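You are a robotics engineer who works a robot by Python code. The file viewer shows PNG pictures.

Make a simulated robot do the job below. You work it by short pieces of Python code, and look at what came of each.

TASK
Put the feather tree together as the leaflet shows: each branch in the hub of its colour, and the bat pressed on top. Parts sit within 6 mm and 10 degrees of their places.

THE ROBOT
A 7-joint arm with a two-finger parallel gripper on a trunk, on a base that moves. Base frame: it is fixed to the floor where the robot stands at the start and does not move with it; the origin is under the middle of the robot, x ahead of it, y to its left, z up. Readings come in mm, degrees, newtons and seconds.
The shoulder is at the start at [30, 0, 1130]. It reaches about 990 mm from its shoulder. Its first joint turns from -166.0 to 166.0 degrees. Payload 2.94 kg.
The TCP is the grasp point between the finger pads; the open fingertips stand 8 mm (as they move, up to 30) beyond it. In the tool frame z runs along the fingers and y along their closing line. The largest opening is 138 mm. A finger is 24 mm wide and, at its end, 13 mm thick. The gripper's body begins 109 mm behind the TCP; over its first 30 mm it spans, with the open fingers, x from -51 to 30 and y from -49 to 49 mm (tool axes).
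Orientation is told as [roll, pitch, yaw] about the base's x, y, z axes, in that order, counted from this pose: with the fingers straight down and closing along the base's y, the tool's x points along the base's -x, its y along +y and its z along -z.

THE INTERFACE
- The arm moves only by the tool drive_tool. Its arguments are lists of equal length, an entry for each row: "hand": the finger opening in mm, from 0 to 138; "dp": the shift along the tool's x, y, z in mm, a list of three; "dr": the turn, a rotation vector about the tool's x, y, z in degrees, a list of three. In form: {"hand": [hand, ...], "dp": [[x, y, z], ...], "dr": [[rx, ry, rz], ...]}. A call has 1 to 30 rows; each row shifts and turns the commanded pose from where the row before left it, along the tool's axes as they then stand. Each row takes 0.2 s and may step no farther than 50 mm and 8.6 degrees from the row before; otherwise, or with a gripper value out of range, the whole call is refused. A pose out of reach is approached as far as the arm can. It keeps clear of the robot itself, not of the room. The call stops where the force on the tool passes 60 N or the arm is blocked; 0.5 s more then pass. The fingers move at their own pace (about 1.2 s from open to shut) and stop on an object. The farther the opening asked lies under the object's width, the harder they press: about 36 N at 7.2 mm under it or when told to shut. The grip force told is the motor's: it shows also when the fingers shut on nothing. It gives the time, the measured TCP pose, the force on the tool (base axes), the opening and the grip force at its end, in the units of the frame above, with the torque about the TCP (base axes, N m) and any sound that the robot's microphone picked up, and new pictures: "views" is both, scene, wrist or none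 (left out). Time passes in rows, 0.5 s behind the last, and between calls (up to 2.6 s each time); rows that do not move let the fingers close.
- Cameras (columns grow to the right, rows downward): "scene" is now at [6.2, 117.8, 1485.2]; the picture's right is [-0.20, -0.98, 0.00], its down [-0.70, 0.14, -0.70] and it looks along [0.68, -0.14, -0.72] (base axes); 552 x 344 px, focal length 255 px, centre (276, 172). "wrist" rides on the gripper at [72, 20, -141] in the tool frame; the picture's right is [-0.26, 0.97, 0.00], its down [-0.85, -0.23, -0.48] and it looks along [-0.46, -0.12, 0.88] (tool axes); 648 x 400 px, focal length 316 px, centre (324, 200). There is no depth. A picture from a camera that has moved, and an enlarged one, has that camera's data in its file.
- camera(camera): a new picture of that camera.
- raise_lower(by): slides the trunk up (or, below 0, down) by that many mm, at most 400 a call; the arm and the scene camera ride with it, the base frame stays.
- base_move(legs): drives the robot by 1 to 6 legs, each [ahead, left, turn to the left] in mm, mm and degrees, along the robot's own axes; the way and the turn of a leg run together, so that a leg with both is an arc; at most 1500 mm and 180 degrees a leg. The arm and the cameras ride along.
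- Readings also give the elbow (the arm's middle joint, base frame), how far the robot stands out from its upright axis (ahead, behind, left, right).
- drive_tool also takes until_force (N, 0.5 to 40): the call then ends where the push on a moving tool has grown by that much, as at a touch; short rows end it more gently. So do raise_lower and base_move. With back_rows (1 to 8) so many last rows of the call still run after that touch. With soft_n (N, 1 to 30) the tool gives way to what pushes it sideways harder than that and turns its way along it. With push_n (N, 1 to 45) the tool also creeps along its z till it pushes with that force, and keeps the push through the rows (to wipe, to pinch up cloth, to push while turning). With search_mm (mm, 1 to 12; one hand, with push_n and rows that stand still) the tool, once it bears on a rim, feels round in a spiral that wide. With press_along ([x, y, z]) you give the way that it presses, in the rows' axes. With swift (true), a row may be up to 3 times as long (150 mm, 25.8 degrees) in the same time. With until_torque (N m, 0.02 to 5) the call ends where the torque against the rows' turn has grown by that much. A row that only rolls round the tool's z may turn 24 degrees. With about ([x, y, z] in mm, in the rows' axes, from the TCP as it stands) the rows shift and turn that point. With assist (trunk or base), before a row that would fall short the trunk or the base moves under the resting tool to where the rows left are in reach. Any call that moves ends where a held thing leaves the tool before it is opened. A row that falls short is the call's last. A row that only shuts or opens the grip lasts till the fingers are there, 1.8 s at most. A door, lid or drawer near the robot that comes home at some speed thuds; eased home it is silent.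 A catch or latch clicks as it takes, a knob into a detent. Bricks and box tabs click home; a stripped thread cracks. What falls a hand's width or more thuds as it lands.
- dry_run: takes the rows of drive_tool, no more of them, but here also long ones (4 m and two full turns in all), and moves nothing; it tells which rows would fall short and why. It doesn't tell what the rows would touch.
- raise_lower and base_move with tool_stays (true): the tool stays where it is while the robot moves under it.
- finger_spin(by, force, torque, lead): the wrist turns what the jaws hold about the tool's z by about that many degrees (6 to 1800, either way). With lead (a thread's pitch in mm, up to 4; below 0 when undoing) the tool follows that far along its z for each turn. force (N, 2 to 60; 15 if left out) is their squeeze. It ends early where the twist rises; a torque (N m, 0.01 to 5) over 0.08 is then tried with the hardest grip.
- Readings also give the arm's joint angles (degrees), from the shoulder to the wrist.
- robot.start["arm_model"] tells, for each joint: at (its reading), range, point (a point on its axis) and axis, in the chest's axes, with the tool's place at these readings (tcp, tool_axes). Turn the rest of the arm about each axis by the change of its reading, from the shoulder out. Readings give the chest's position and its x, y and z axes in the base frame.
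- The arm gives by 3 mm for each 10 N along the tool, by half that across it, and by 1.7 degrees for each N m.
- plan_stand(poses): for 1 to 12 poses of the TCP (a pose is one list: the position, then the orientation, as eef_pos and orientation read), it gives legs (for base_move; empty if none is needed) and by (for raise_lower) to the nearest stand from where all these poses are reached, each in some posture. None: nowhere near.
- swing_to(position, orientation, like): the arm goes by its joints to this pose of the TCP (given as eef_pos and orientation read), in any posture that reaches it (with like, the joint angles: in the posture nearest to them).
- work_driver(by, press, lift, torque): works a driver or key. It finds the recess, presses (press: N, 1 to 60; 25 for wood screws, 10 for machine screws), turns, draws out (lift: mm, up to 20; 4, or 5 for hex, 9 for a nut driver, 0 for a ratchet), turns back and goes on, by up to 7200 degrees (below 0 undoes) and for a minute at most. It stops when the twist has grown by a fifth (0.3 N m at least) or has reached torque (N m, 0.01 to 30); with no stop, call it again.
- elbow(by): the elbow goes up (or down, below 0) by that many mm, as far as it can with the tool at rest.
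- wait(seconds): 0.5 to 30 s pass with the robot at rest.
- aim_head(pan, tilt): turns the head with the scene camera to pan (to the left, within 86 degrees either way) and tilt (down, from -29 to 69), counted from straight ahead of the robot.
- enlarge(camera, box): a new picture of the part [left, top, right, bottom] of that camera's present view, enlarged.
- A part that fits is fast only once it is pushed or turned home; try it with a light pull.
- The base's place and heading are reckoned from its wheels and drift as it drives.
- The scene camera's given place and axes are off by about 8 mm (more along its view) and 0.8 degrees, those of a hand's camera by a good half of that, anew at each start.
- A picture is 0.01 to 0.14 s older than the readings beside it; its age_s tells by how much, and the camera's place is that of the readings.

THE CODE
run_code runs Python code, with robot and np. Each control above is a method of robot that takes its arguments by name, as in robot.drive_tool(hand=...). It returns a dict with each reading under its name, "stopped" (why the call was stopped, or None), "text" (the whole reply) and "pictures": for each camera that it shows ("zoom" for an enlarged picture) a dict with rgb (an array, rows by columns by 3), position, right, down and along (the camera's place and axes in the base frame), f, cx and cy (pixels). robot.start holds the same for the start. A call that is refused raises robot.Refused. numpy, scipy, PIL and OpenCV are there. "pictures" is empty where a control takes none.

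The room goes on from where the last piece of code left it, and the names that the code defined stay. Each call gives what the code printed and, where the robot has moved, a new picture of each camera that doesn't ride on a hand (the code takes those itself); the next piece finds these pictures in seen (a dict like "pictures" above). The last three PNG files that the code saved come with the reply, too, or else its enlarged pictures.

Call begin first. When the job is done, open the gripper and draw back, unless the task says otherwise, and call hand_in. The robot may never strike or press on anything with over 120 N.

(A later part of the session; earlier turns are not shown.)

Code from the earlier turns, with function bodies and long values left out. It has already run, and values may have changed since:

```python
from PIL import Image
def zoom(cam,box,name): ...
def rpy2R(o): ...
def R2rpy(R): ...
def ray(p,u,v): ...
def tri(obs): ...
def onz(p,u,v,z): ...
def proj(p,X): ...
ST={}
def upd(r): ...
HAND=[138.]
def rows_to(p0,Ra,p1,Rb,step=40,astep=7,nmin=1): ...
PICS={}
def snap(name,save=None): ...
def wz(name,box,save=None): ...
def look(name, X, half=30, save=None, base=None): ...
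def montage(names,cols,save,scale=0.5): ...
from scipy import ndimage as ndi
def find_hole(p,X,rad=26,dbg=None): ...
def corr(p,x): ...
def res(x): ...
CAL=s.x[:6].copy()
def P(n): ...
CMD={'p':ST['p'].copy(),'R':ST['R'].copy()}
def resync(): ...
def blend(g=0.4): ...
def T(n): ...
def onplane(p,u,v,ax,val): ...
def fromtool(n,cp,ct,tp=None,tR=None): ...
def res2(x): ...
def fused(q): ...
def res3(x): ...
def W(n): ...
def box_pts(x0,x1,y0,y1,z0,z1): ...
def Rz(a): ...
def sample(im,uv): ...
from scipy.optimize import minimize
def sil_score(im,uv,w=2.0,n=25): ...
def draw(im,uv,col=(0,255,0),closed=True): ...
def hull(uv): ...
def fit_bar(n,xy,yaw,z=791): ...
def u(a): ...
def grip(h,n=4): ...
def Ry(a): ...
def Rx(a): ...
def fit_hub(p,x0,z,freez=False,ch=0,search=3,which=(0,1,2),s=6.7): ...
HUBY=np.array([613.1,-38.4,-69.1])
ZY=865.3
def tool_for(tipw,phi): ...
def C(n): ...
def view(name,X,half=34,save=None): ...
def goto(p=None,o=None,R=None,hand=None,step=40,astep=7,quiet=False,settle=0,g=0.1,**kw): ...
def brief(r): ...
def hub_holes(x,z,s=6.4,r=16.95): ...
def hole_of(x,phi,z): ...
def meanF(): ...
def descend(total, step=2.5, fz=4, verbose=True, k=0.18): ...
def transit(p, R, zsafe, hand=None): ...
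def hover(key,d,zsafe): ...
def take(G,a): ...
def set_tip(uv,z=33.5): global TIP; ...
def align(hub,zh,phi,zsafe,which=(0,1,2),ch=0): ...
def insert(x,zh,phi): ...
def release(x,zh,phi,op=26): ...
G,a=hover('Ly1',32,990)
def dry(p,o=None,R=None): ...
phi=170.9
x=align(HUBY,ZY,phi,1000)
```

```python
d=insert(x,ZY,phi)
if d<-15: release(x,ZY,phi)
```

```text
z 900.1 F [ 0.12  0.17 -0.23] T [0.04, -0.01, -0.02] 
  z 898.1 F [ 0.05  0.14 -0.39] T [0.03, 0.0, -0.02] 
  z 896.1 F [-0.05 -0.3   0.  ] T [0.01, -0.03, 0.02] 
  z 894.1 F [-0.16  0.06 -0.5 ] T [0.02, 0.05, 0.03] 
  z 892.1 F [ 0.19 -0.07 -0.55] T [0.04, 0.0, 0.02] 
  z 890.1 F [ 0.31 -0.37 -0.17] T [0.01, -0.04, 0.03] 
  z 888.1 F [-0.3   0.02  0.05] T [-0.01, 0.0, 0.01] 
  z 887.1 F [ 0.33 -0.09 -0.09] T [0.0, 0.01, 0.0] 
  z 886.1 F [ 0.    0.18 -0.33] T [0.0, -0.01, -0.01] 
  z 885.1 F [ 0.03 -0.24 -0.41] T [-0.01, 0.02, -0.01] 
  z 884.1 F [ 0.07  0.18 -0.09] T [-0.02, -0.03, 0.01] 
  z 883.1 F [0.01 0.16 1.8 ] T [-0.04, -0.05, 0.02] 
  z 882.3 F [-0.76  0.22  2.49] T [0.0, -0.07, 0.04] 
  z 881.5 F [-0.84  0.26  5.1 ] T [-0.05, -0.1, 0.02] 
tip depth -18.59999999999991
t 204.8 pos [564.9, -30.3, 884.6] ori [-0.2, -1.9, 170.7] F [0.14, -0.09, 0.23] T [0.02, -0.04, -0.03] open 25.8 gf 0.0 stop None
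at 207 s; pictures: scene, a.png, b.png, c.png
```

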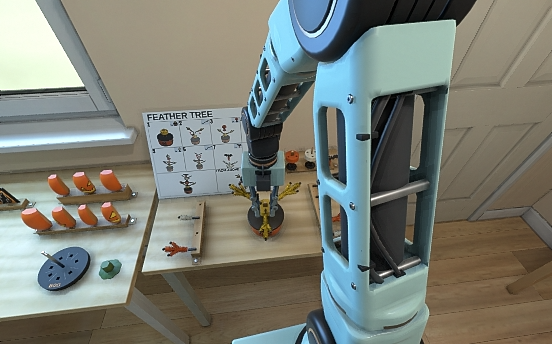

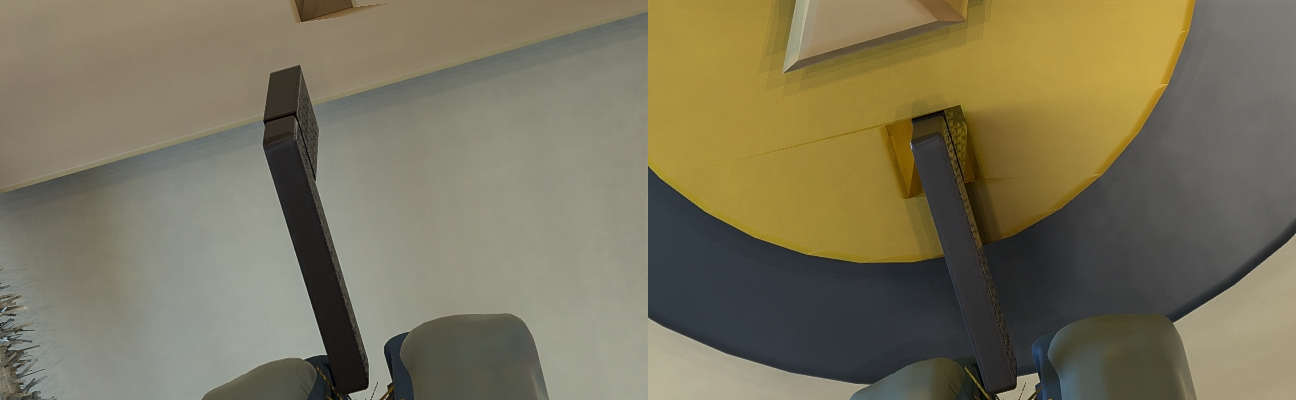

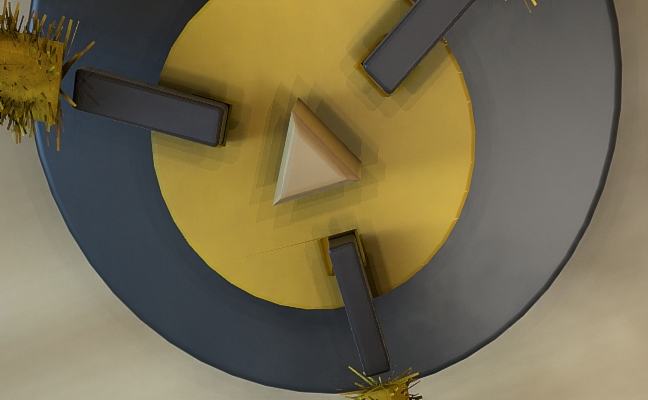

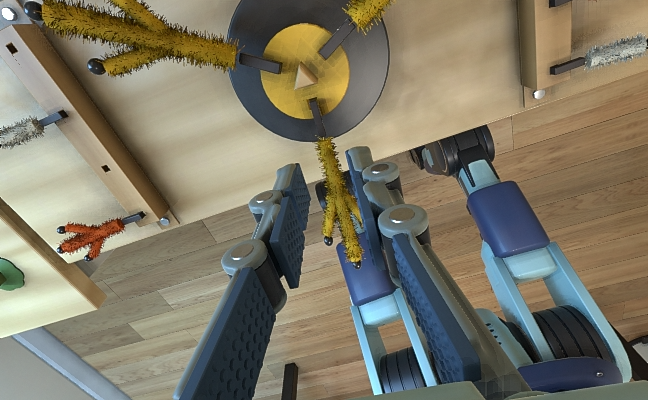

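```python
transit([700,-200,0],rpy2R([0,0,0]),1010,hand=100)
goto([720,-200,940],[0,0,0],settle=2,hand=138,quiet=True)
view('H0',[846,-179,830],half=50,save='b.png');Image.fromarray(PICS['H0_f']['rgb']).save('a.png')
def more(name,base,X,half=50,save=None):
    p=look(name,X,half,save,base=C(base+'_f'));p['cp']=CMD['p'].copy();p['cR']=CMD['R'].copy();return p
more('H0w','H0',[840,-254,835]);more('H0b','H0',[835,-325,830])
montage(['H0','H0w','H0b'],2,'b.png',1)
```

```text
at 215 s; pictures: scene, a.png, b.png
```

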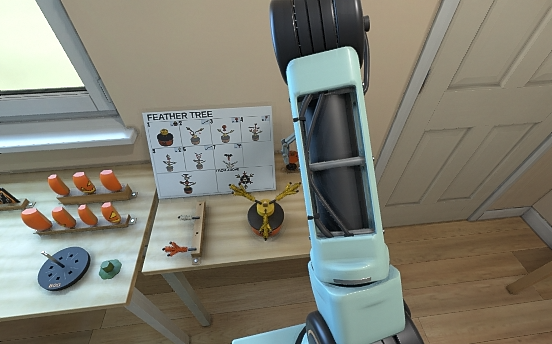

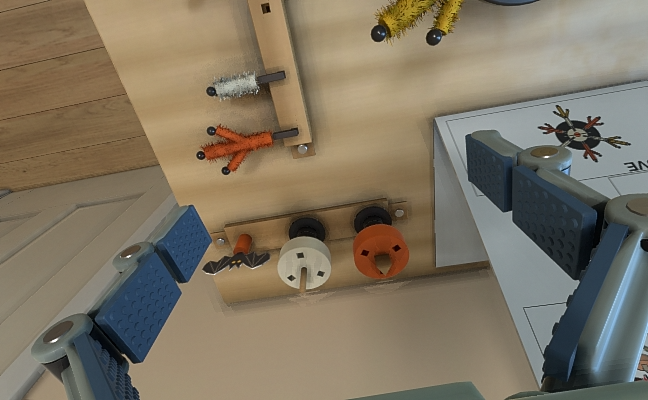

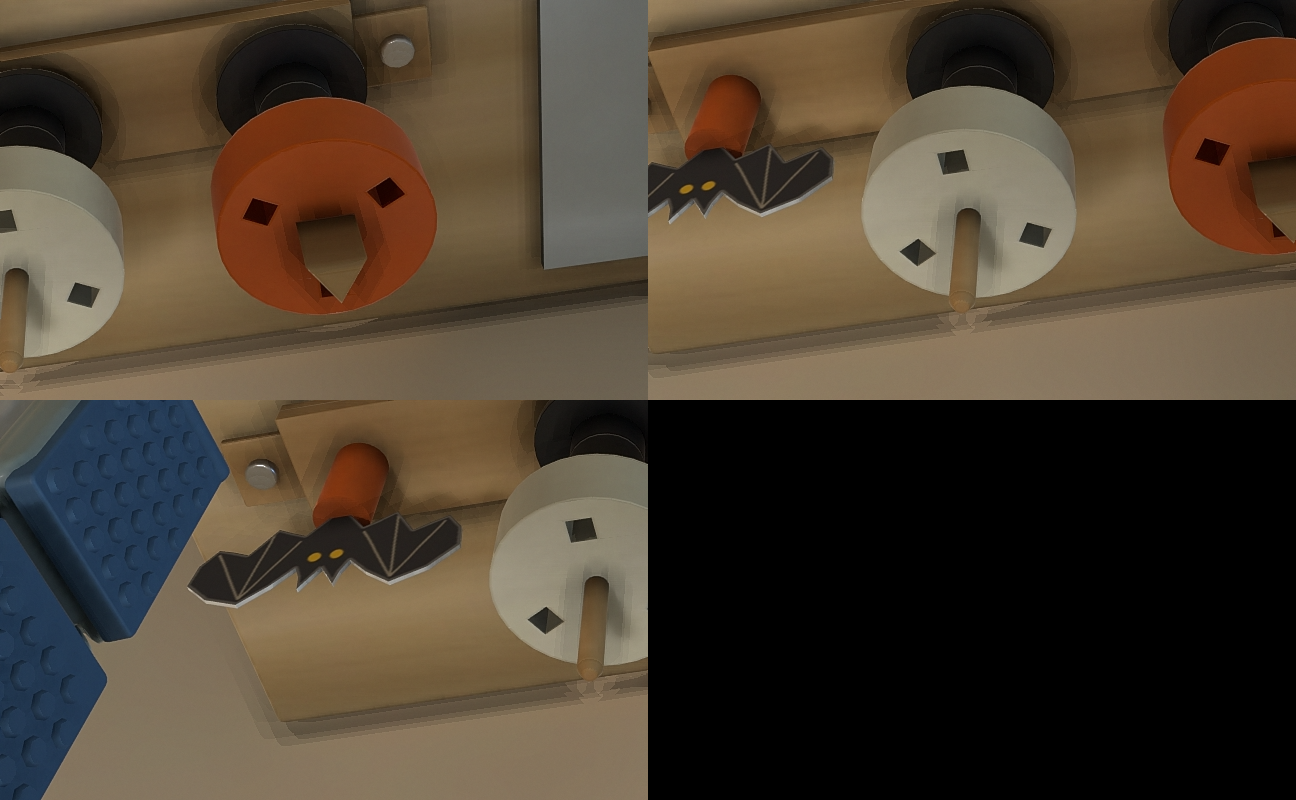

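```python
goto([790,-290,960],[0,0,60],settle=2,quiet=True)
view('H1',[846,-179,830],half=50);Image.fromarray(PICS['H1_f']['rgb']).save('a.png')
more('H1w','H1',[840,-254,835]);more('H1b','H1',[835,-325,830])
goto([740,-270,900],[0,-20,0],settle=2,quiet=True)
view('H2',[846,-179,815],half=56);
more('H2w','H2',[840,-254,820],half=56);more('H2b','H2',[835,-325,815])
montage(['H1','H1w','H1b','H1_f'],2,'a.png',1)
montage(['H2','H2w','H2b','H2_f'],2,'b.png',1)
```

```text
at 221 s; pictures: scene, a.png, b.png
```

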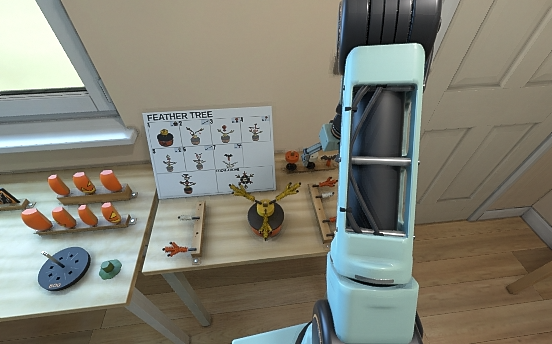

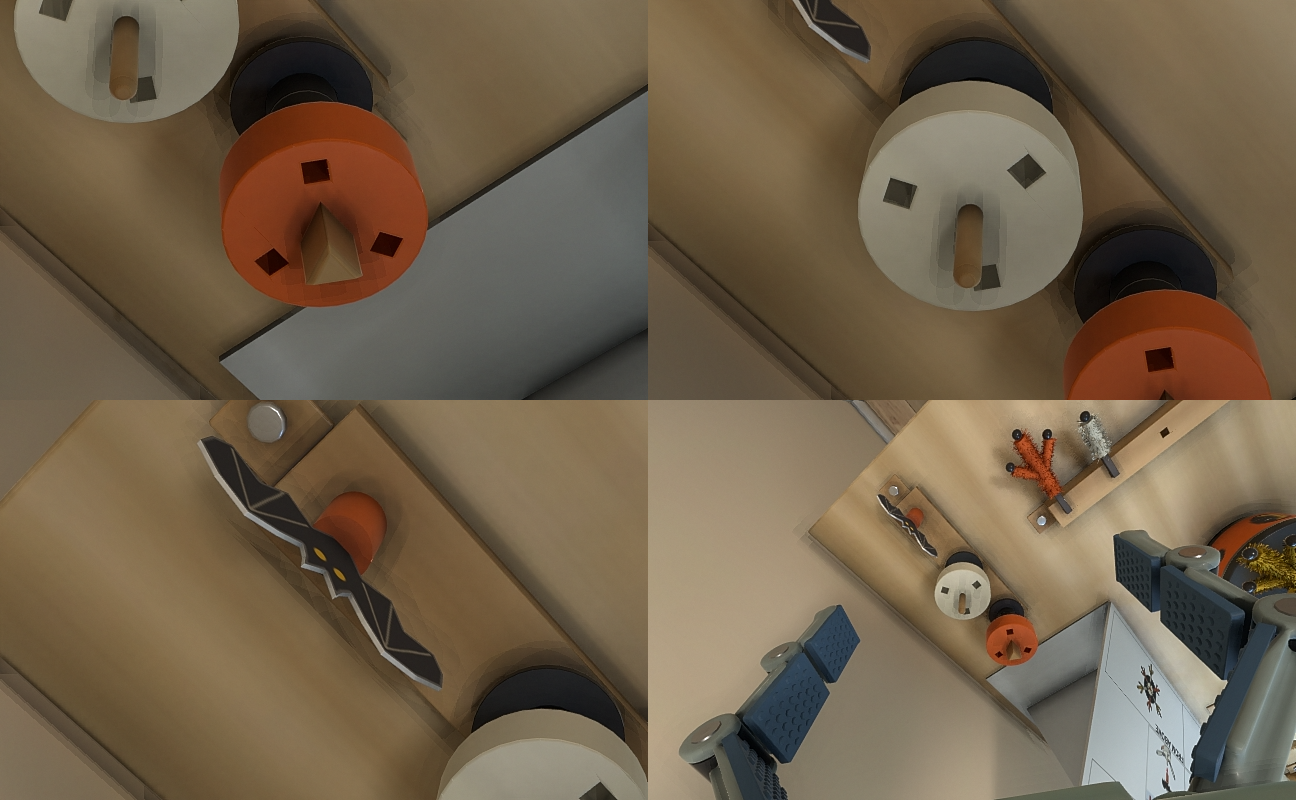

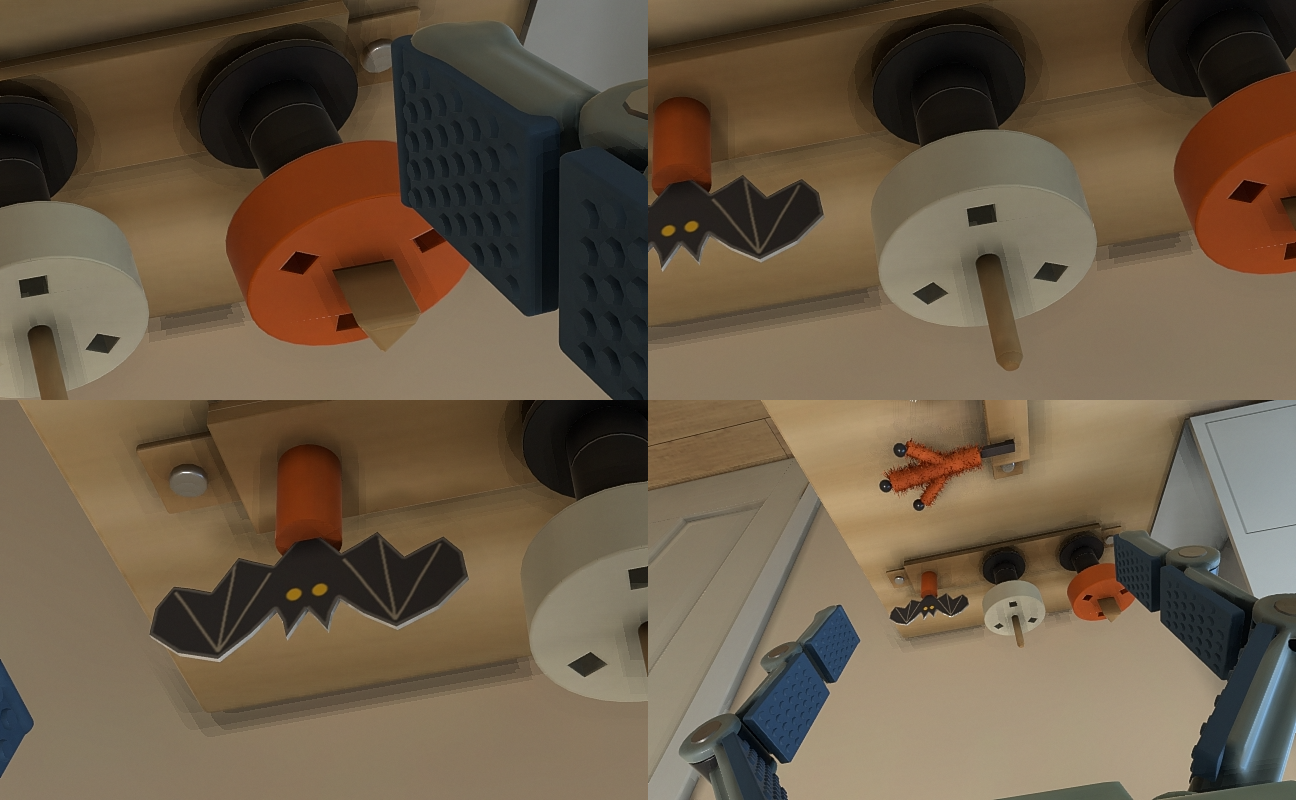

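```python
o0,o1,o2=W('H0'),W('H1'),W('H2');w0,w1,w2=W('H0w'),W('H1w'),W('H2w');b0,b1,b2=W('H0b'),W('H1b'),W('H2b');f0,f1,f2=W('H0_f'),W('H1_f'),W('H2_f')
for n,ob in [('or h1',[(o0,260,212),(o1,315,171),(o2,299,263)]),('or h2',[(o0,386,192),(o1,386,244),(o2,430,241)]),
 ('wh h1',[(w0,305,162),(w1,378,171),(w2,334,215)]),('wh h2',[(w0,269,252),(w1,251,192),(w2,282,293)]),('wh h3',[(w0,387,235),(w1,338,278),(w2,403,272)]),
 ('dowel tip',[(w0,312,306),(w1,319,279),(w2,361,364)]),
 ('or pin apex',[(o0,342,302),(o1,305,285),(o2,385,350)]),
 ('eyeR',[(b0,314,157),(b1,320,154),(b2,293,194)]),('eyeL',[(b0,336,153),(b1,339,174),(b2,319,189)]),
 ('wingR peak',[(b0,237,203),(b1,246,112),(b2,219,255)]),('wingL peak',[(b0,390,179),(b1,385,252),(b2,396,223)]),
 ('wingR tip',[(b0,188,187),(b1,201,40),(b2,150,234)]),('wingL tip',[(b0,461,138),(b1,441,287),(b2,467,176)]),
 ('earR',[(b0,298,189),(b1,305,163),(b2,287,236)]),
 ('rack corner',[(b0,276,15),(b1,357,9),(b2,208,23)]),
 ('table back corner',[(b0,282,320),(f1,161,131),(b2,206,311)]),
 ('leaf foot back',[(o0,544,268),(o1,220,358)]),('leaf foot front',[(f0,434,118),(f1,462,202),(f2,541,17)]),
 ]: print(n,tri(ob))
w3=PICS['w3'];w3=corr(w3,CAL)
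sc=seen['scene'];print('leaf top R',tri([(w3,374,385),(sc,271.5,106)]))
xo,o=fit_hub(o1,[846,-179,-4.5],836,freez=True,s=6.4);print(xo)
xw,o_=fit_hub(w1,[840,-254,175.5],836,freez=True,s=6.4,search=4);print(xw)
montage([o,o_],2,'a.png',1)
```

```text
or h1 (array([ 836.81, -194.29,  838.96]), [0.56, 0.91, 1.09])
or h2 (array([ 839.01, -165.05,  839.29]), [0.29, 0.96, 1.03])
wh h1 (array([ 823.59, -253.64,  838.68]), [0.53, 0.82, 1.01])
wh h2 (array([ 847.64, -270.43,  838.86]), [0.54, 0.7, 0.92])
wh h3 (array([ 849.72, -240.88,  839.41]), [0.57, 0.94, 1.11])
dowel tip (array([ 840.22, -255.36,  868.15]), [0.59, 0.94, 1.16])
or pin apex (array([ 854.58, -180.44,  854.96]), [0.65, 0.81, 0.83])
eyeR (array([ 833.03, -332.38,  811.97]), [0.61, 0.9, 1.2])
eyeL (array([ 833.61, -326.37,  811.74]), [0.53, 0.9, 1.12])
wingR peak (array([ 832.57, -349.79,  825.09]), [0.57, 0.89, 1.05])
wingL peak (array([ 835.32, -308.93,  825.63]), [0.49, 1.1, 1.28])
wingR tip (array([ 830.46, -366.03,  816.02]), [0.75, 0.81, 1.19])
wingL tip (array([ 836.51, -292.16,  814.88]), [0.42, 0.86, 0.96])
earR (array([ 833.14, -333.84,  823.76]), [0.76, 0.67, 1.09])
rack corner (array([ 812.53, -346.65,  769.31]), [0.01, 1.09, 1.08])
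table back corner (array([ 930.08, -399.1 ,  762.72]), [1.17, 0.54, 1.12])
leaf foot back (array([ 939.31, -116.69,  768.26]), [0.4, 0.4])
leaf foot front (array([751.34, -98.16, 765.3 ]), [1.0, 1.96, 1.93])
leaf top R (array([1076.22, -130.54,  925.11]), [2.66, 2.66])
[ 846.01 -180.11   -4.45  840.88]
[ 840.42 -254.22  175.5   839.63]
at 221 s; pictures: a.png
```

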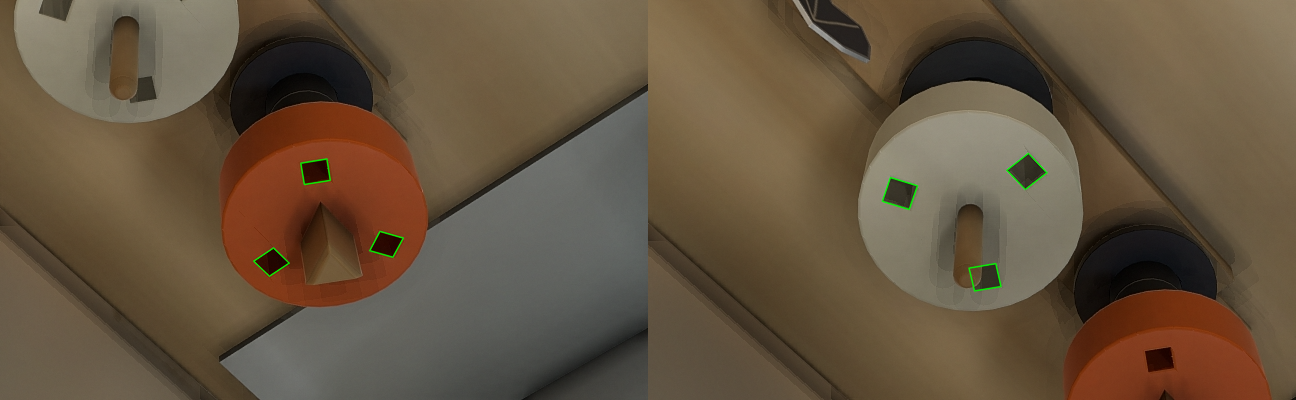

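```python
def circ(c,r,a0=0,a1=360,n=72,R=np.eye(3)):
    t=np.radians(np.linspace(a0,a1,n));return np.asarray(c,float)+(np.stack([np.cos(t),np.sin(t),0*t],1)*r)@R.T
outs=[]
for p,c in ((w0,(840.3,-254.9)),(w1,(840.3,-254.9)),(w2,(840.3,-254.9)),(o2,(846.3,-180.2))):
    im=np.clip((p['rgb']/255.)**0.6*255,0,255).astype(np.uint8).copy()
    for z,r,col in ((839.3,26,(0,255,0)),(819.3,26,(0,255,0)),(779.3,22,(0,255,255)),(776.3,22,(255,0,255))):
        draw(im,proj(p,circ([*c,z],r)),col)
    outs.append(im)
montage(outs,2,'a.png',1)
```

```text
at 221 s; pictures: a.png
```

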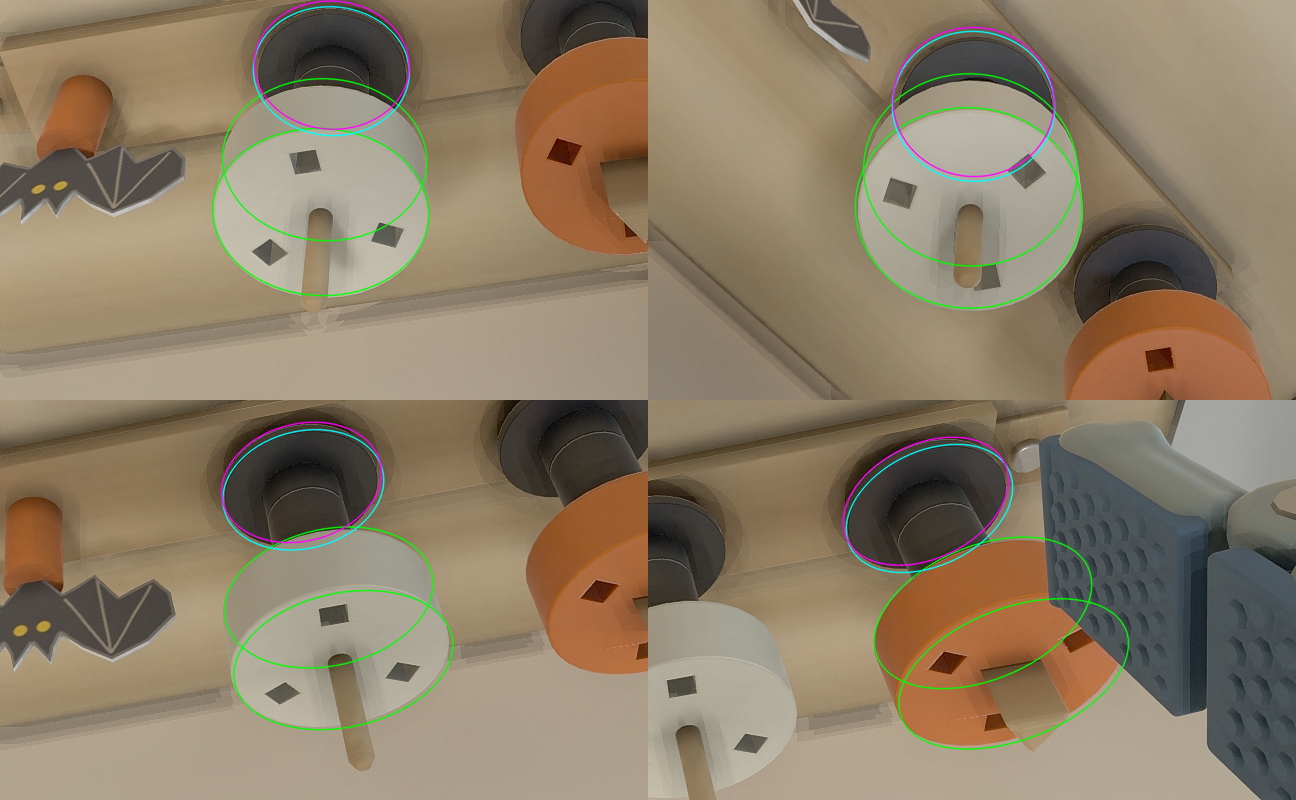

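```python
goto([760,-260,960],[0,0,0],hand=72,quiet=True)
goto([800,-230,960],[0,0,85.5],quiet=True)
goto([846.3,-180.2,930],[0,0,85.5],step=20,quiet=True)
goto([846.3,-180.2,885],[0,0,85.5],step=12,settle=2)
view('m',[846.3,-180.2,835],half=50)
xo,o=fit_hub(C('m'),[846.3,-180.2,-4.5],839.3,s=6.4);print(xo,fit_hub(C('m'),xo,839.3,s=6.4,freez=True)[0],ST['r']['joint angles'])
Image.fromarray(o).save('a.png');Image.fromarray(PICS['m_f']['rgb']).save('b.png')
```

```text
t 227.4 pos [845.8, -179.6, 884.2] ori [0.1, 0.0, 85.7] F [0.03, 0.05, -0.12] T [0.0, 0.02, 0.0] open 71.5 gf 0.1 stop None
[ 845.84 -179.87   -4.62] [ 845.92 -179.61   -4.61  838.59] [5.7, 60.1, -5.2, 56.1, 5.0, 64.1, -95.9]
at 228 s; pictures: scene, a.png, b.png
```

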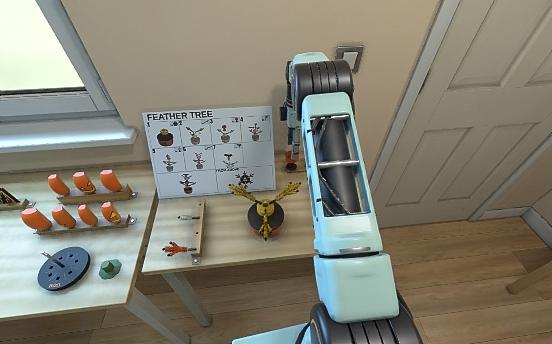

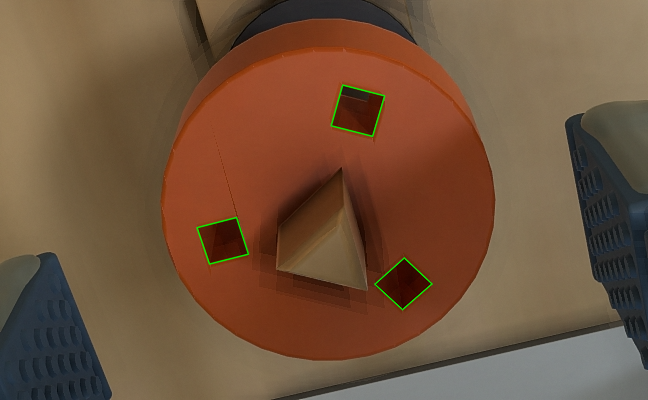

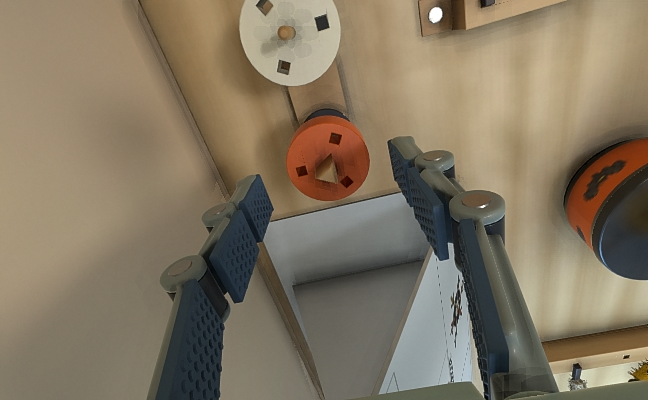

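```python
print(onplane(T('m'),52,254,0,12),onplane(T('m'),565,124,0,12))
Gh=np.array([xo[0],xo[1],841.])
goto(Gh,[0,0,85.5],step=8,settle=2,g=0.05)
grip(57,3);r=grip(44,5)
view('m2',[xo[0],xo[1],825],half=56,save='a.png')
xh,o=fit_hub(C('m2'),xo,839.3,s=6.4,freez=True);print(xh,CMD['p'])
Image.fromarray(o).save('a.png');Image.fromarray(PICS['m2_f']['rgb']).save('b.png')
```

```text
[ 12.   -36.56  26.31] [12.   35.77 24.91]
t 229.6 pos [845.8, -180.5, 841.8] ori [0.1, 0.0, 85.6] F [-0.08, -0.3, -0.35] T [-0.02, -0.02, 0.0] open 71.5 gf 0.0 stop None
t 230.6 pos [845.9, -180.4, 841.8] ori [0.1, 0.0, 85.6] F [0.11, 0.06, 0.14] T [0.01, -0.05, -0.03] open 56.8 gf 0.2 stop None
t 232.2 pos [846.0, -180.4, 841.8] ori [0.1, 0.0, 85.6] F [0.02, -0.07, -0.07] T [-0.01, 0.01, -0.02] open 50.5 gf 27.6 stop None
[ 845.73 -180.15   -4.59  838.14] [ 845.83 -179.9   841.04]
at 233 s; pictures: scene, a.png, b.png
```

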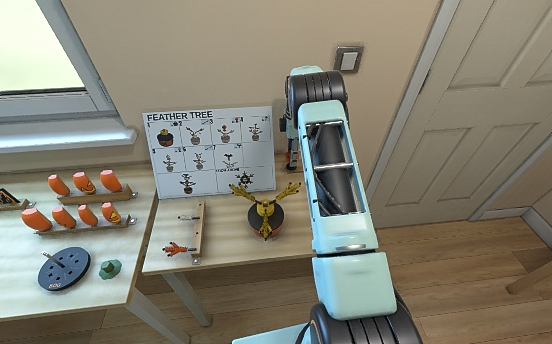

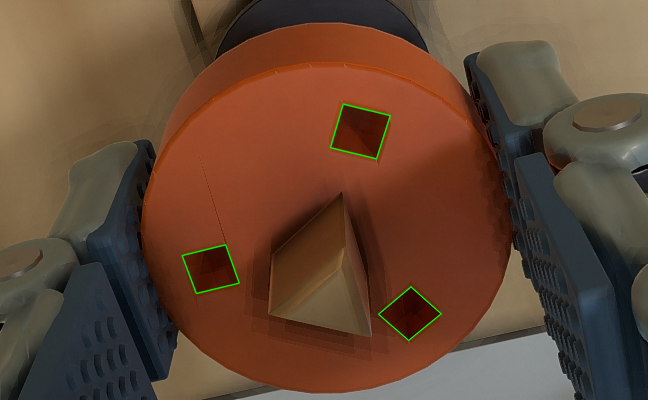

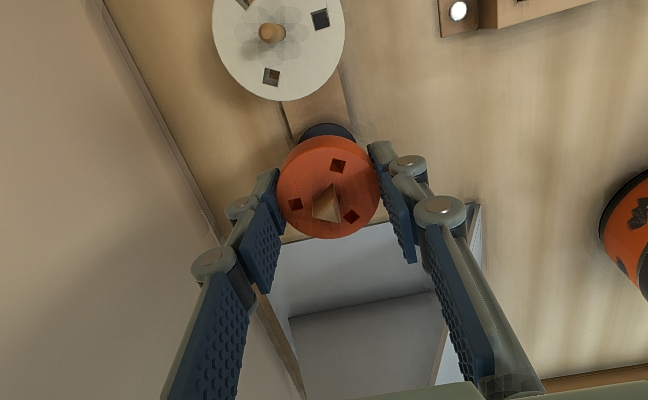

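```python
wz('n0',[240,105,418,215])
for dz in (3,5,6,8,18):
    r=goto(CMD['p']+[0,0,dz],step=3,settle=3,g=0.05,quiet=True);print('  lift',r['mean force'],r['opening'],r.get('sound',''))
    if np.linalg.norm(r['mean force'])>10: print('HIGH');break
else:
    goto(CMD['p']+[0,0,40],step=15,quiet=True)
    goto(CMD['p']+[-5,45,0]*np.array([1,0,1])+[-35,0,0],step=15,settle=2,quiet=True)
    view('n',[846,-180,780],half=40)
    wz('n1',[240,105,418,215])
    montage(['n0','n1','n','n_f'],2,'a.png',1)
```

```text
lift [-0.23, -0.02, -0.28] 50.5 
  lift [0.29, 0.69, -0.76] 50.5 
  lift [0.7, 0.54, -0.63] 50.5 
  lift [0.22, 0.06, -0.47] 50.5 
  lift [-0.14, 0.16, -0.58] 50.5
at 242 s; pictures: scene, a.png
```

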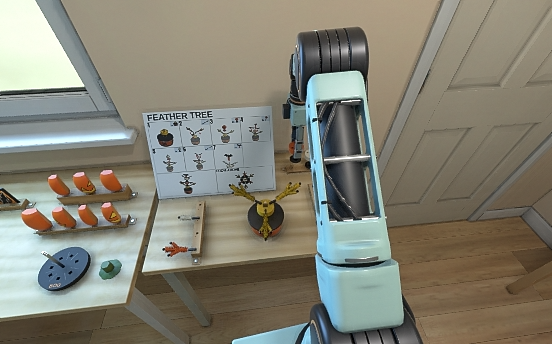

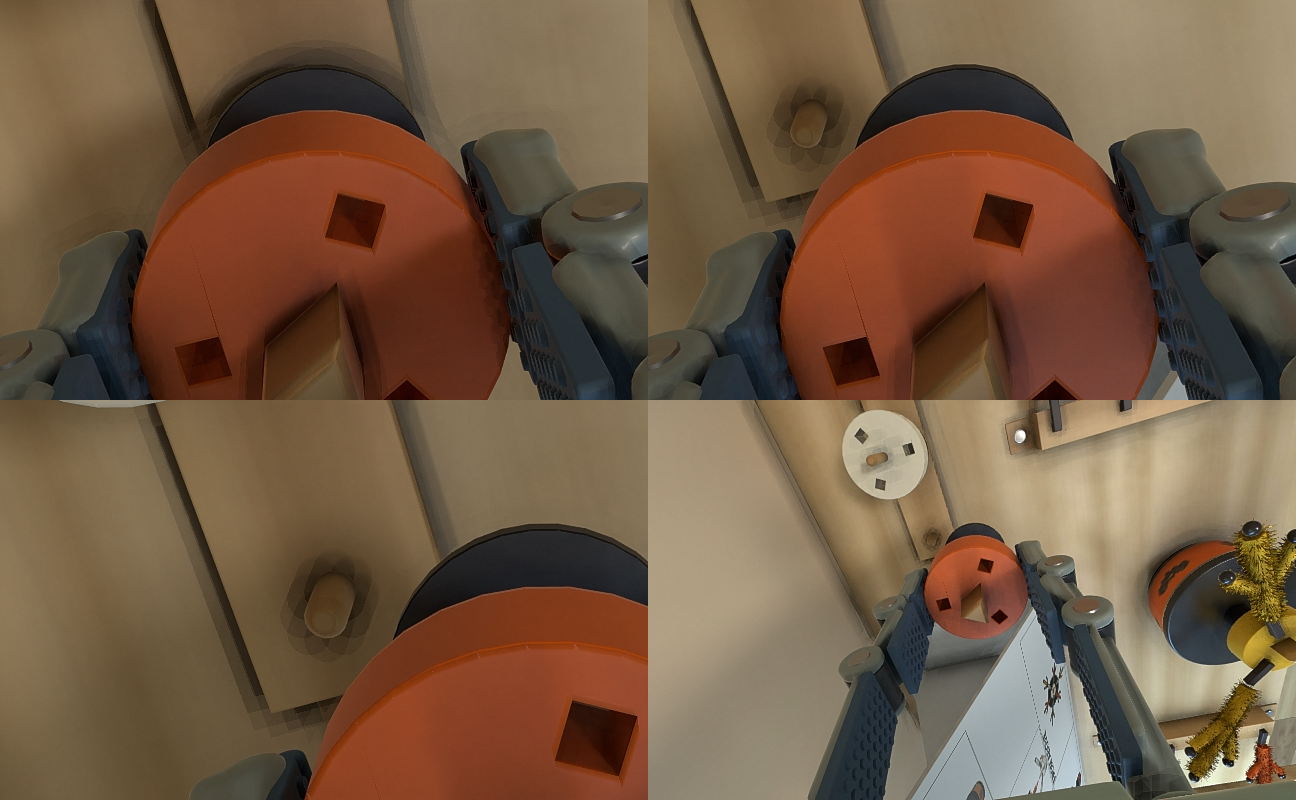

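```python
def fit_arc(p,c,r,a0,a1,sign=1,ch=0,free='xy',img=None,search=2.5):
    # sign=+1: brighter inside
    g=np.log((p['rgb'][:,:,ch] if img is None else img).astype(float)+25)
    c=np.array(c,float)
    def un(x): return (c+[x[0],x[1],0],r) if free=='xy' else (c,r+x[0])
    def sc(x,im,w):
        cc,rr=un(x);uv=proj(p,circ(cc,rr,a0,a1,90));uo=proj(p,circ(cc,rr+1,a0,a1,90))
        tg=np.gradient(uv,axis=0);nn=np.stack([tg[:,1],-tg[:,0]],1);nn/=np.linalg.norm(nn,axis=1)[:,None];nn*=np.sign(np.sum(nn*(uo-uv),1))[:,None]
        return np.sum(np.clip(sign*(sample(im,uv-w*nn)-sample(im,uv+w*nn)),-0.1,0.5))
    im=ndi.gaussian_filter(g,2.5);rg=np.arange(-search,search+.01,.4)
    x=np.array(max(((sc([dx,dy],im,3),dx,dy) for dx in rg for dy in (rg if free=='xy' else [0])))[1:])
    im=ndi.gaussian_filter(g,1.2)
    x=minimize(lambda x:-sc(x,im,1.2),x,method='Nelder-Mead',options={'initial_simplex':x+np.array([[0,0],[.2,0],[0,.2]])}).x
    return un(x)
for n,yaw in (('c6',90),('c1',0),('c13',-90),('c5',45)):
    p=W(n);xx,_=fit_hub(p,HUBY,ZY,s=6.4)
    print(n,xx,fit_arc(p,[xx[0],xx[1],ZY-18],26,yaw+140,yaw+240,free='r')[1],fit_arc(p,[xx[0],xx[1],ZY],26,yaw-60,yaw+60,free='r')[1],fit_arc(p,[xx[0],xx[1],ZY-18],25.9,yaw+130,yaw+250)[0])
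t=T('n1')
xt,o=fit_hub(T('m2'),[0,0,90],2.5,s=6.4,freez=True);print('hub in tool',xt)
im=t['rgb'].copy()
cf,_=fit_arc(t,[xt[0],xt[1],xt[3]+63.3],21,-35,55,sign=-1);print('flange',cf)
cb,_=fit_arc(t,[xt[0],xt[1],xt[3]+18],25.9,-25,45,sign=1);print('hub bottom',cb)
draw(im,proj(t,circ(cf,21,-60,80)),closed=False);draw(im,proj(t,circ(cb,25.9,-60,80)),closed=False)
Image.fromarray(im).save('a.png')
transit([613.1,-38.4,0],rpy2R([0,0,81]),1010)
goto([613.1,-38.4,972],[0,0,81],step=15,settle=2)
view('o',[613.1,-50,870],half=46,save='b.png');Image.fromarray(PICS['o_f']['rgb']).save('c.png')
```

```text
c6 [612.8  -38.35 -69.22] 25.75483603493575 25.9 [612.82 -38.18 847.3 ]
c1 [613.65 -38.35 -69.24] 25.778624312721785 26.099999999999998 [613.75 -38.48 847.3 ]
c13 [612.72 -38.21 -69.29] 25.788076916521465 25.993934505770085 [612.82 -38.25 847.3 ]
c5 [613.16 -38.3  -69.32] 25.9 26.099999999999998 [613.23 -38.37 847.3 ]
hub in tool [ 2.22  1.39 89.42 -0.97]
flange [ 0.23  0.28 62.33]
hub bottom [ 1.15  0.48 17.03]
t 246.0 pos [612.8, -38.1, 971.3] ori [0.0, 0.0, 80.8] F [-0.04, 0.18, -0.51] T [0.01, -0.01, 0.0] open 50.5 gf 27.8 stop None
at 246 s; pictures: scene, a.png, b.png, c.png
```

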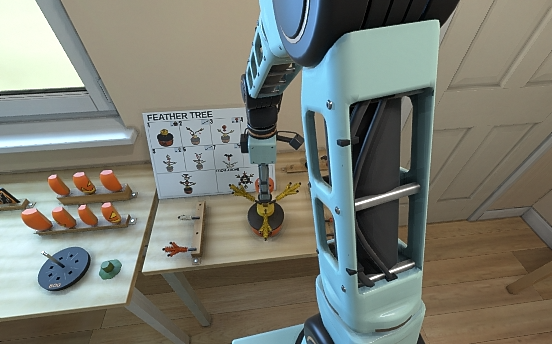

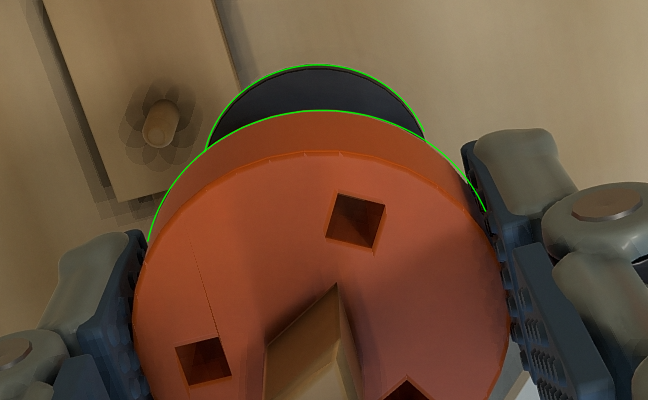

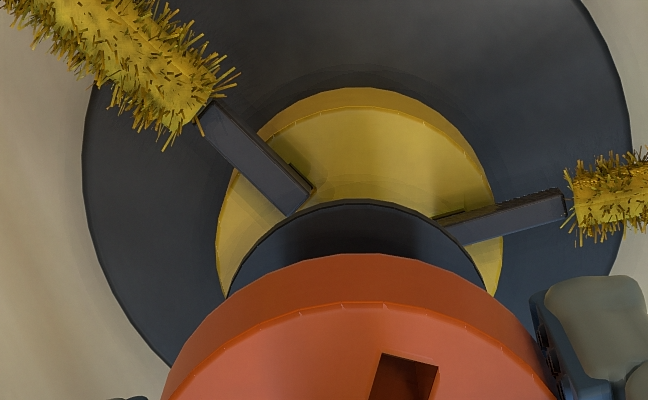

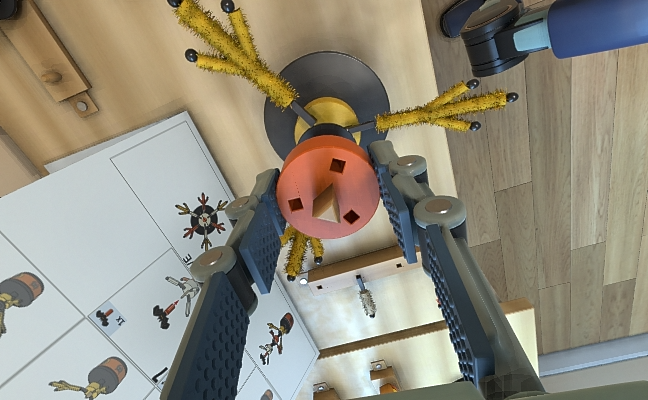

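```python
xt,o=fit_hub(T('m2'),[0,0,30],2.5,s=6.4,freez=True);print('hub in tool',xt)
t=T('o')
cf,_=fit_arc(T('n1'),[xt[0],xt[1],xt[3]+63.3],21,-35,55,sign=-1);print('flange',cf)
cb,_=fit_arc(T('n1'),[xt[0],xt[1],xt[3]+18],25.8,-25,45,sign=1);print('hub bottom',cb)
p=C('o')
def fit_arcs(p,c,parts,ch=0,search=2.5):
    # parts: (dz, r, a0, a1, sign)
    g=np.log(p['rgb'][:,:,ch].astype(float)+25);c=np.array(c,float)
    def sc(x,im,w):
        tot=0
        for dz,r,a0,a1,sign in parts:
            cc=c+[x[0],x[1],dz];n=int(abs(a1-a0))+2
            uv=proj(p,circ(cc,r,a0,a1,n));uo=proj(p,circ(cc,r+1,a0,a1,n))
            tg=np.gradient(uv,axis=0);nn=np.stack([tg[:,1],-tg[:,0]],1);nn/=np.linalg.norm(nn,axis=1)[:,None];nn*=np.sign(np.sum(nn*(uo-uv),1))[:,None]
            tot+=np.sum(np.clip(sign*(sample(im,uv-w*nn)-sample(im,uv+w*nn)),-0.1,0.6))
        return tot
    im=ndi.gaussian_filter(g,2.5);rg=np.arange(-search,search+.01,.4)
    x=np.array(max(((sc([dx,dy],im,3),dx,dy) for dx in rg for dy in rg))[1:])
    im=ndi.gaussian_filter(g,1.2)
    x=minimize(lambda x:-sc(x,im,1.2),x,method='Nelder-Mead',options={'initial_simplex':x+np.array([[0,0],[.2,0],[0,.2]])}).x
    o=p['rgb'].copy()
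    for dz,r,a0,a1,sign in parts: draw(o,proj(p,circ(c+[x[0],x[1],dz],r,a0,a1)),closed=False)
    return c+[x[0],x[1],0],o
YP=[(-18,25.8,200,285,1),(0,26,305,350,1),(0,26,130,160,1)]
cy,o=fit_arcs(p,[613.1,-38.4,ZY],YP);print('yellow',cy)
SOCK=np.array([cf[0],cf[1],xt[3]+70]);print('socket now',CMD['p']+CMD['R']@SOCK)
Image.fromarray(o).save('a.png')
```

```text
hub in tool [ 0.25  0.08 30.09  2.9 ]
flange [-0.71  0.01 66.2 ]
hub bottom [ 0.17  0.3  20.9 ]
yellow [612.29 -37.55 865.3 ]
socket now [613.17 -37.67 899.03]
at 246 s; pictures: a.png
```

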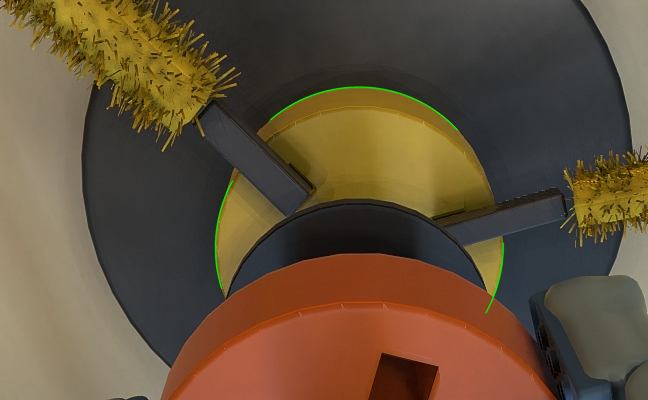

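```python
SOCK=np.array([-0.1,0.05,72.9])
Rh=rpy2R([0,0,80.9])
goto(np.array([612.5,-37.8,ZY+19])-Rh@SOCK,R=Rh,step=8,settle=2,g=0,quiet=True)
view('o',[613.1,-50,870],half=46)
cy,o=fit_arcs(C('o'),cy,[(-18,25.8,200,285,1),(0,26,305,330,1),(0,26,140,160,1)]);print('yellow',cy,'socket',CMD['p']+CMD['R']@SOCK)
Image.fromarray(o).save('a.png')
goto(np.array([cy[0],cy[1],ZY+18])-Rh@SOCK,R=Rh,settle=2,g=0,quiet=True)
F=descend(10,step=1.5,fz=5)
print('socket bottom above hub',(CMD['p']+CMD['R']@SOCK)[2]-ZY)
```

```text
yellow [612.62 -37.3  865.3 ] socket [612.5 -37.8 884.3]
  z 954.7 F [ 0.14 -0.62  0.17] T [-0.05, -0.02, 0.01] 
  z 953.2 F [ 1.15 -1.18  1.91] T [-0.13, -0.14, 0.0] 
  z 952.4 F [ 0.48 -1.54 -0.4 ] T [-0.06, 0.01, -0.02] 
  z 950.9 F [ 0.13 -0.28 -0.38] T [-0.03, -0.03, -0.01] 
  z 949.4 F [-0.02 -0.41 -0.19] T [0.02, 0.01, 0.0] 
  z 947.9 F [ 0.08  0.06 -0.45] T [0.01, -0.02, -0.02] 
  z 946.4 F [ 0.1  -0.39 -0.27] T [-0.01, 0.01, -0.01] 
  z 946.2 F [-0.17 -0.45  0.04] T [0.0, -0.01, 0.02] 
socket bottom above hub 8.0
at 257 s; pictures: scene, a.png
```

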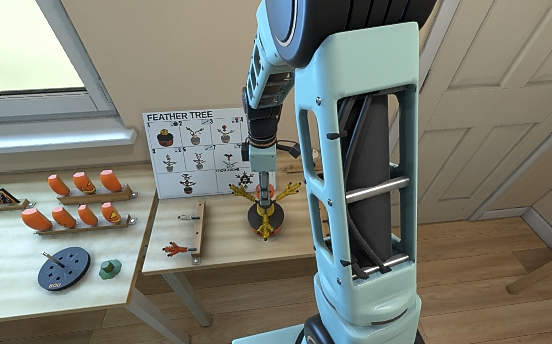

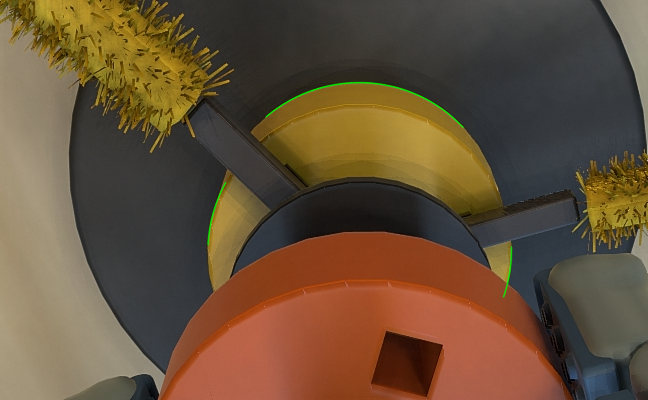

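```python
F=descend(13,step=1.5,fz=8)
print('socket bottom above hub',(CMD['p']+CMD['R']@SOCK)[2]-ZY);print(ST['r']['text'])
view('o',[613.1,-50,870],half=46,save='a.png')
def szoom(X,half=30,save=None):
    p=robot.camera(camera='scene')['pictures']['scene'];c=proj(p,X);hw=half*1.6
    r=robot.enlarge(camera='scene',box=[int(c[0]-hw),int(c[1]-half),int(c[0]+hw),int(c[1]+half)]);q=r['pictures']['zoom']
    if save: Image.fromarray(q['rgb']).save(save)
    return q
szoom([613,-38,900],29,'b.png');
```

```text
z 944.7 F [ 0.2  -0.16 -0.23] T [0.01, -0.01, -0.01] 
  z 943.2 F [-0.22 -0.08 -0.56] T [0.03, 0.0, 0.0] 
  z 941.7 F [-0.08  0.35 -0.52] T [-0.01, 0.02, -0.02] 
  z 940.2 F [-0.25 -0.21 -0.37] T [0.0, -0.02, -0.01] 
  z 938.7 F [-0.26  0.16  0.21] T [-0.02, -0.01, 0.02] 
  z 937.2 F [-0.1  -0.43  1.48] T [0.04, 0.03, 0.01] 
  z 935.7 F [-0.41 -0.07  5.24] T [0.03, 0.04, -0.04] 
   BIG err [ 0.26 -0.24  4.3  -0.02 -0.1  -0.1 ]
  z 934.9 F [-0.53 -0.1   7.02] T [0.0, 0.07, 0.01] 
   BIG err [ 0.26 -0.24  5.1  -0.02 -0.1  -0.1 ]
  z 934.1 F [-0.81 -0.3   7.66] T [0.01, 0.06, -0.01] 
   BIG err [ 0.5  -0.15  5.9  -0.02 -0.1  -0.1 ]
  z 933.3 F [-1.15 -0.54  9.54] T [0.01, 0.12, -0.01] 
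socket bottom above hub -4.899999999999864
time: 268.3
eef_pos: [613.3, -38.3, 939.2]
orientation: [-0.1, 0.0, 80.8]
contact_force: [-0.6, -0.4, 10.4]
mean force: [-1.15, -0.54, 9.54]
wrist_torque: [0.01, 0.12, -0.01]
opening: 50.5
gripper_force: 28.5
joint angles: [-11.0, 22.0, -4.9, 116.9, 2.8, 41.2, -76.4]
elbow: [361.0, -59.7, 1449.9]
joints allow a turn about the tool's z of: [300.0, -150.0]
trunk travel left (down, up): [-350.0, 104.0]
robot x, y, heading: [161.8, -90.8, 0.2]
stands out: [500.0, 283.0, 283.0, 283.0]
chest position: [165.1, -89.2, 1131.3]
chest axes: [[1.0, 0.0023, 0.0008], [-0.0023, 1.0, 0.0001], [-0.0008, -0.0001, 1.0]]
head pan, tilt: [-11.3, 45.8]
at 269 s; pictures: scene, a.png, b.png
```

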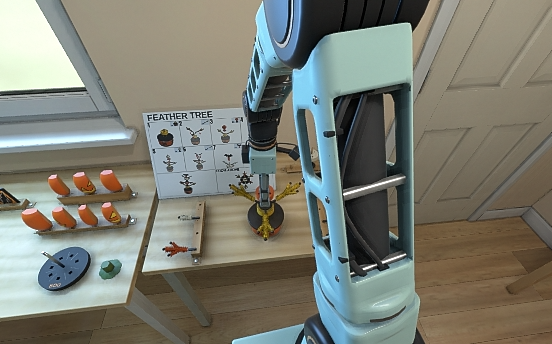

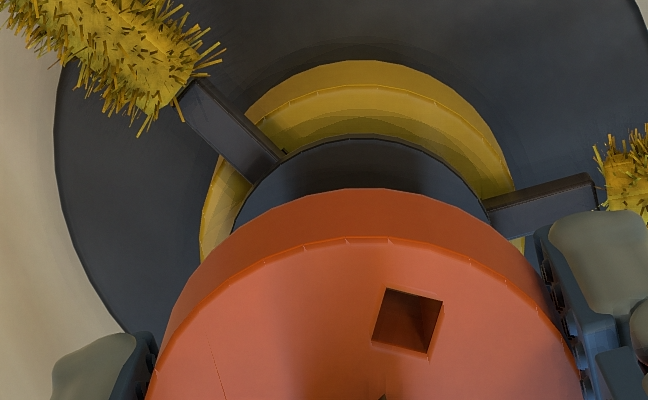

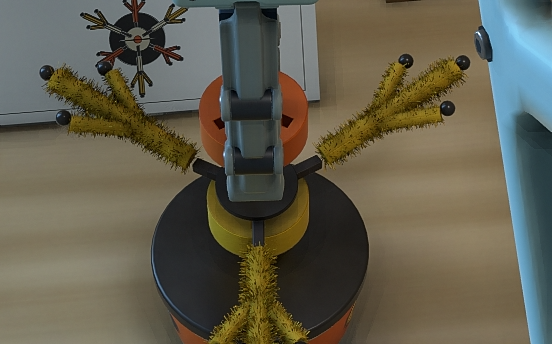

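```python
goto(CMD['p']+[0,0,4],step=2,settle=3,g=0)
grip(72,5)
goto(CMD['p']+[0,0,50],step=12,settle=2,quiet=True)
view('q',[613,-38,930],half=50)
xx,o=fit_hub(C('q'),[613,-38,-9.2],935.3,s=6.4,freez=True);print(xx,fit_hub(W('q'),[613,-38,-9.2],935.3,s=6.4,freez=True)[0],fit_hub(C('q'),[613,-38,-9.2],935.3,s=6.4)[0])
Image.fromarray(o).save('a.png')
goto([560,100,1040],[0,0,85.5],quiet=True,settle=2)
szoom([613,-38,890],32,'b.png');
```

```text
t 269.9 pos [613.2, -38.3, 939.2] ori [0.0, 0.1, 80.8] F [0.31, -0.25, 0.06] T [0.0, -0.02, 0.0] open 50.5 gf 28.3 stop None
t 271.5 pos [613.2, -38.3, 939.3] ori [0.0, 0.1, 80.8] F [-0.19, -0.06, 0.01] T [-0.02, -0.02, 0.06] open 71.4 gf 0.1 stop None
[613.33 -37.69  -9.2  935.13] [613.5  -38.15  -9.28 935.49] [613.31 -37.75  -9.2 ]
at 275 s; pictures: scene, a.png, b.png
```

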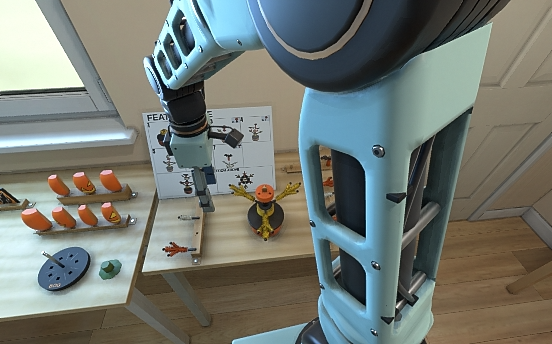

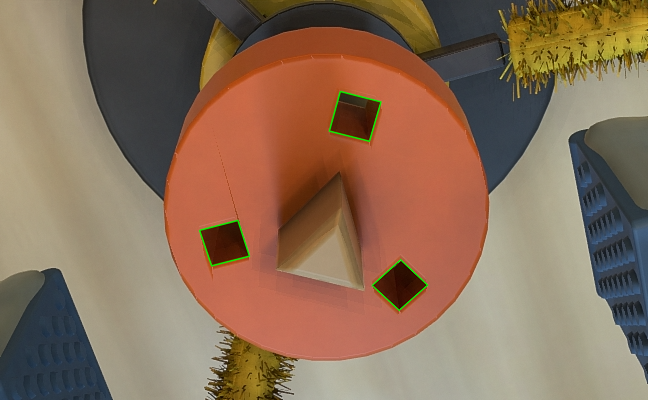

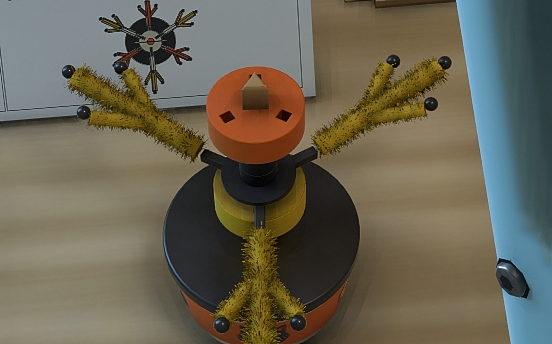

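```python
HUBO=np.array([613.3,-38.0,-9.2]);ZO=935.3
G,a=hover('Lo',28,1040)
```

```text
t 279.1 pos [556.0, 211.9, 823.9] ori [0.0, -0.1, 85.4] F [-0.03, 0.09, -0.34] T [-0.02, 0.03, 0.03] open 28.0 gf 0.0 stop None
[-37.3, 40.8, 2.7, 108.4, -3.4, 30.8, -42.9]
at 279 s; pictures: scene, a.png, b.png
```

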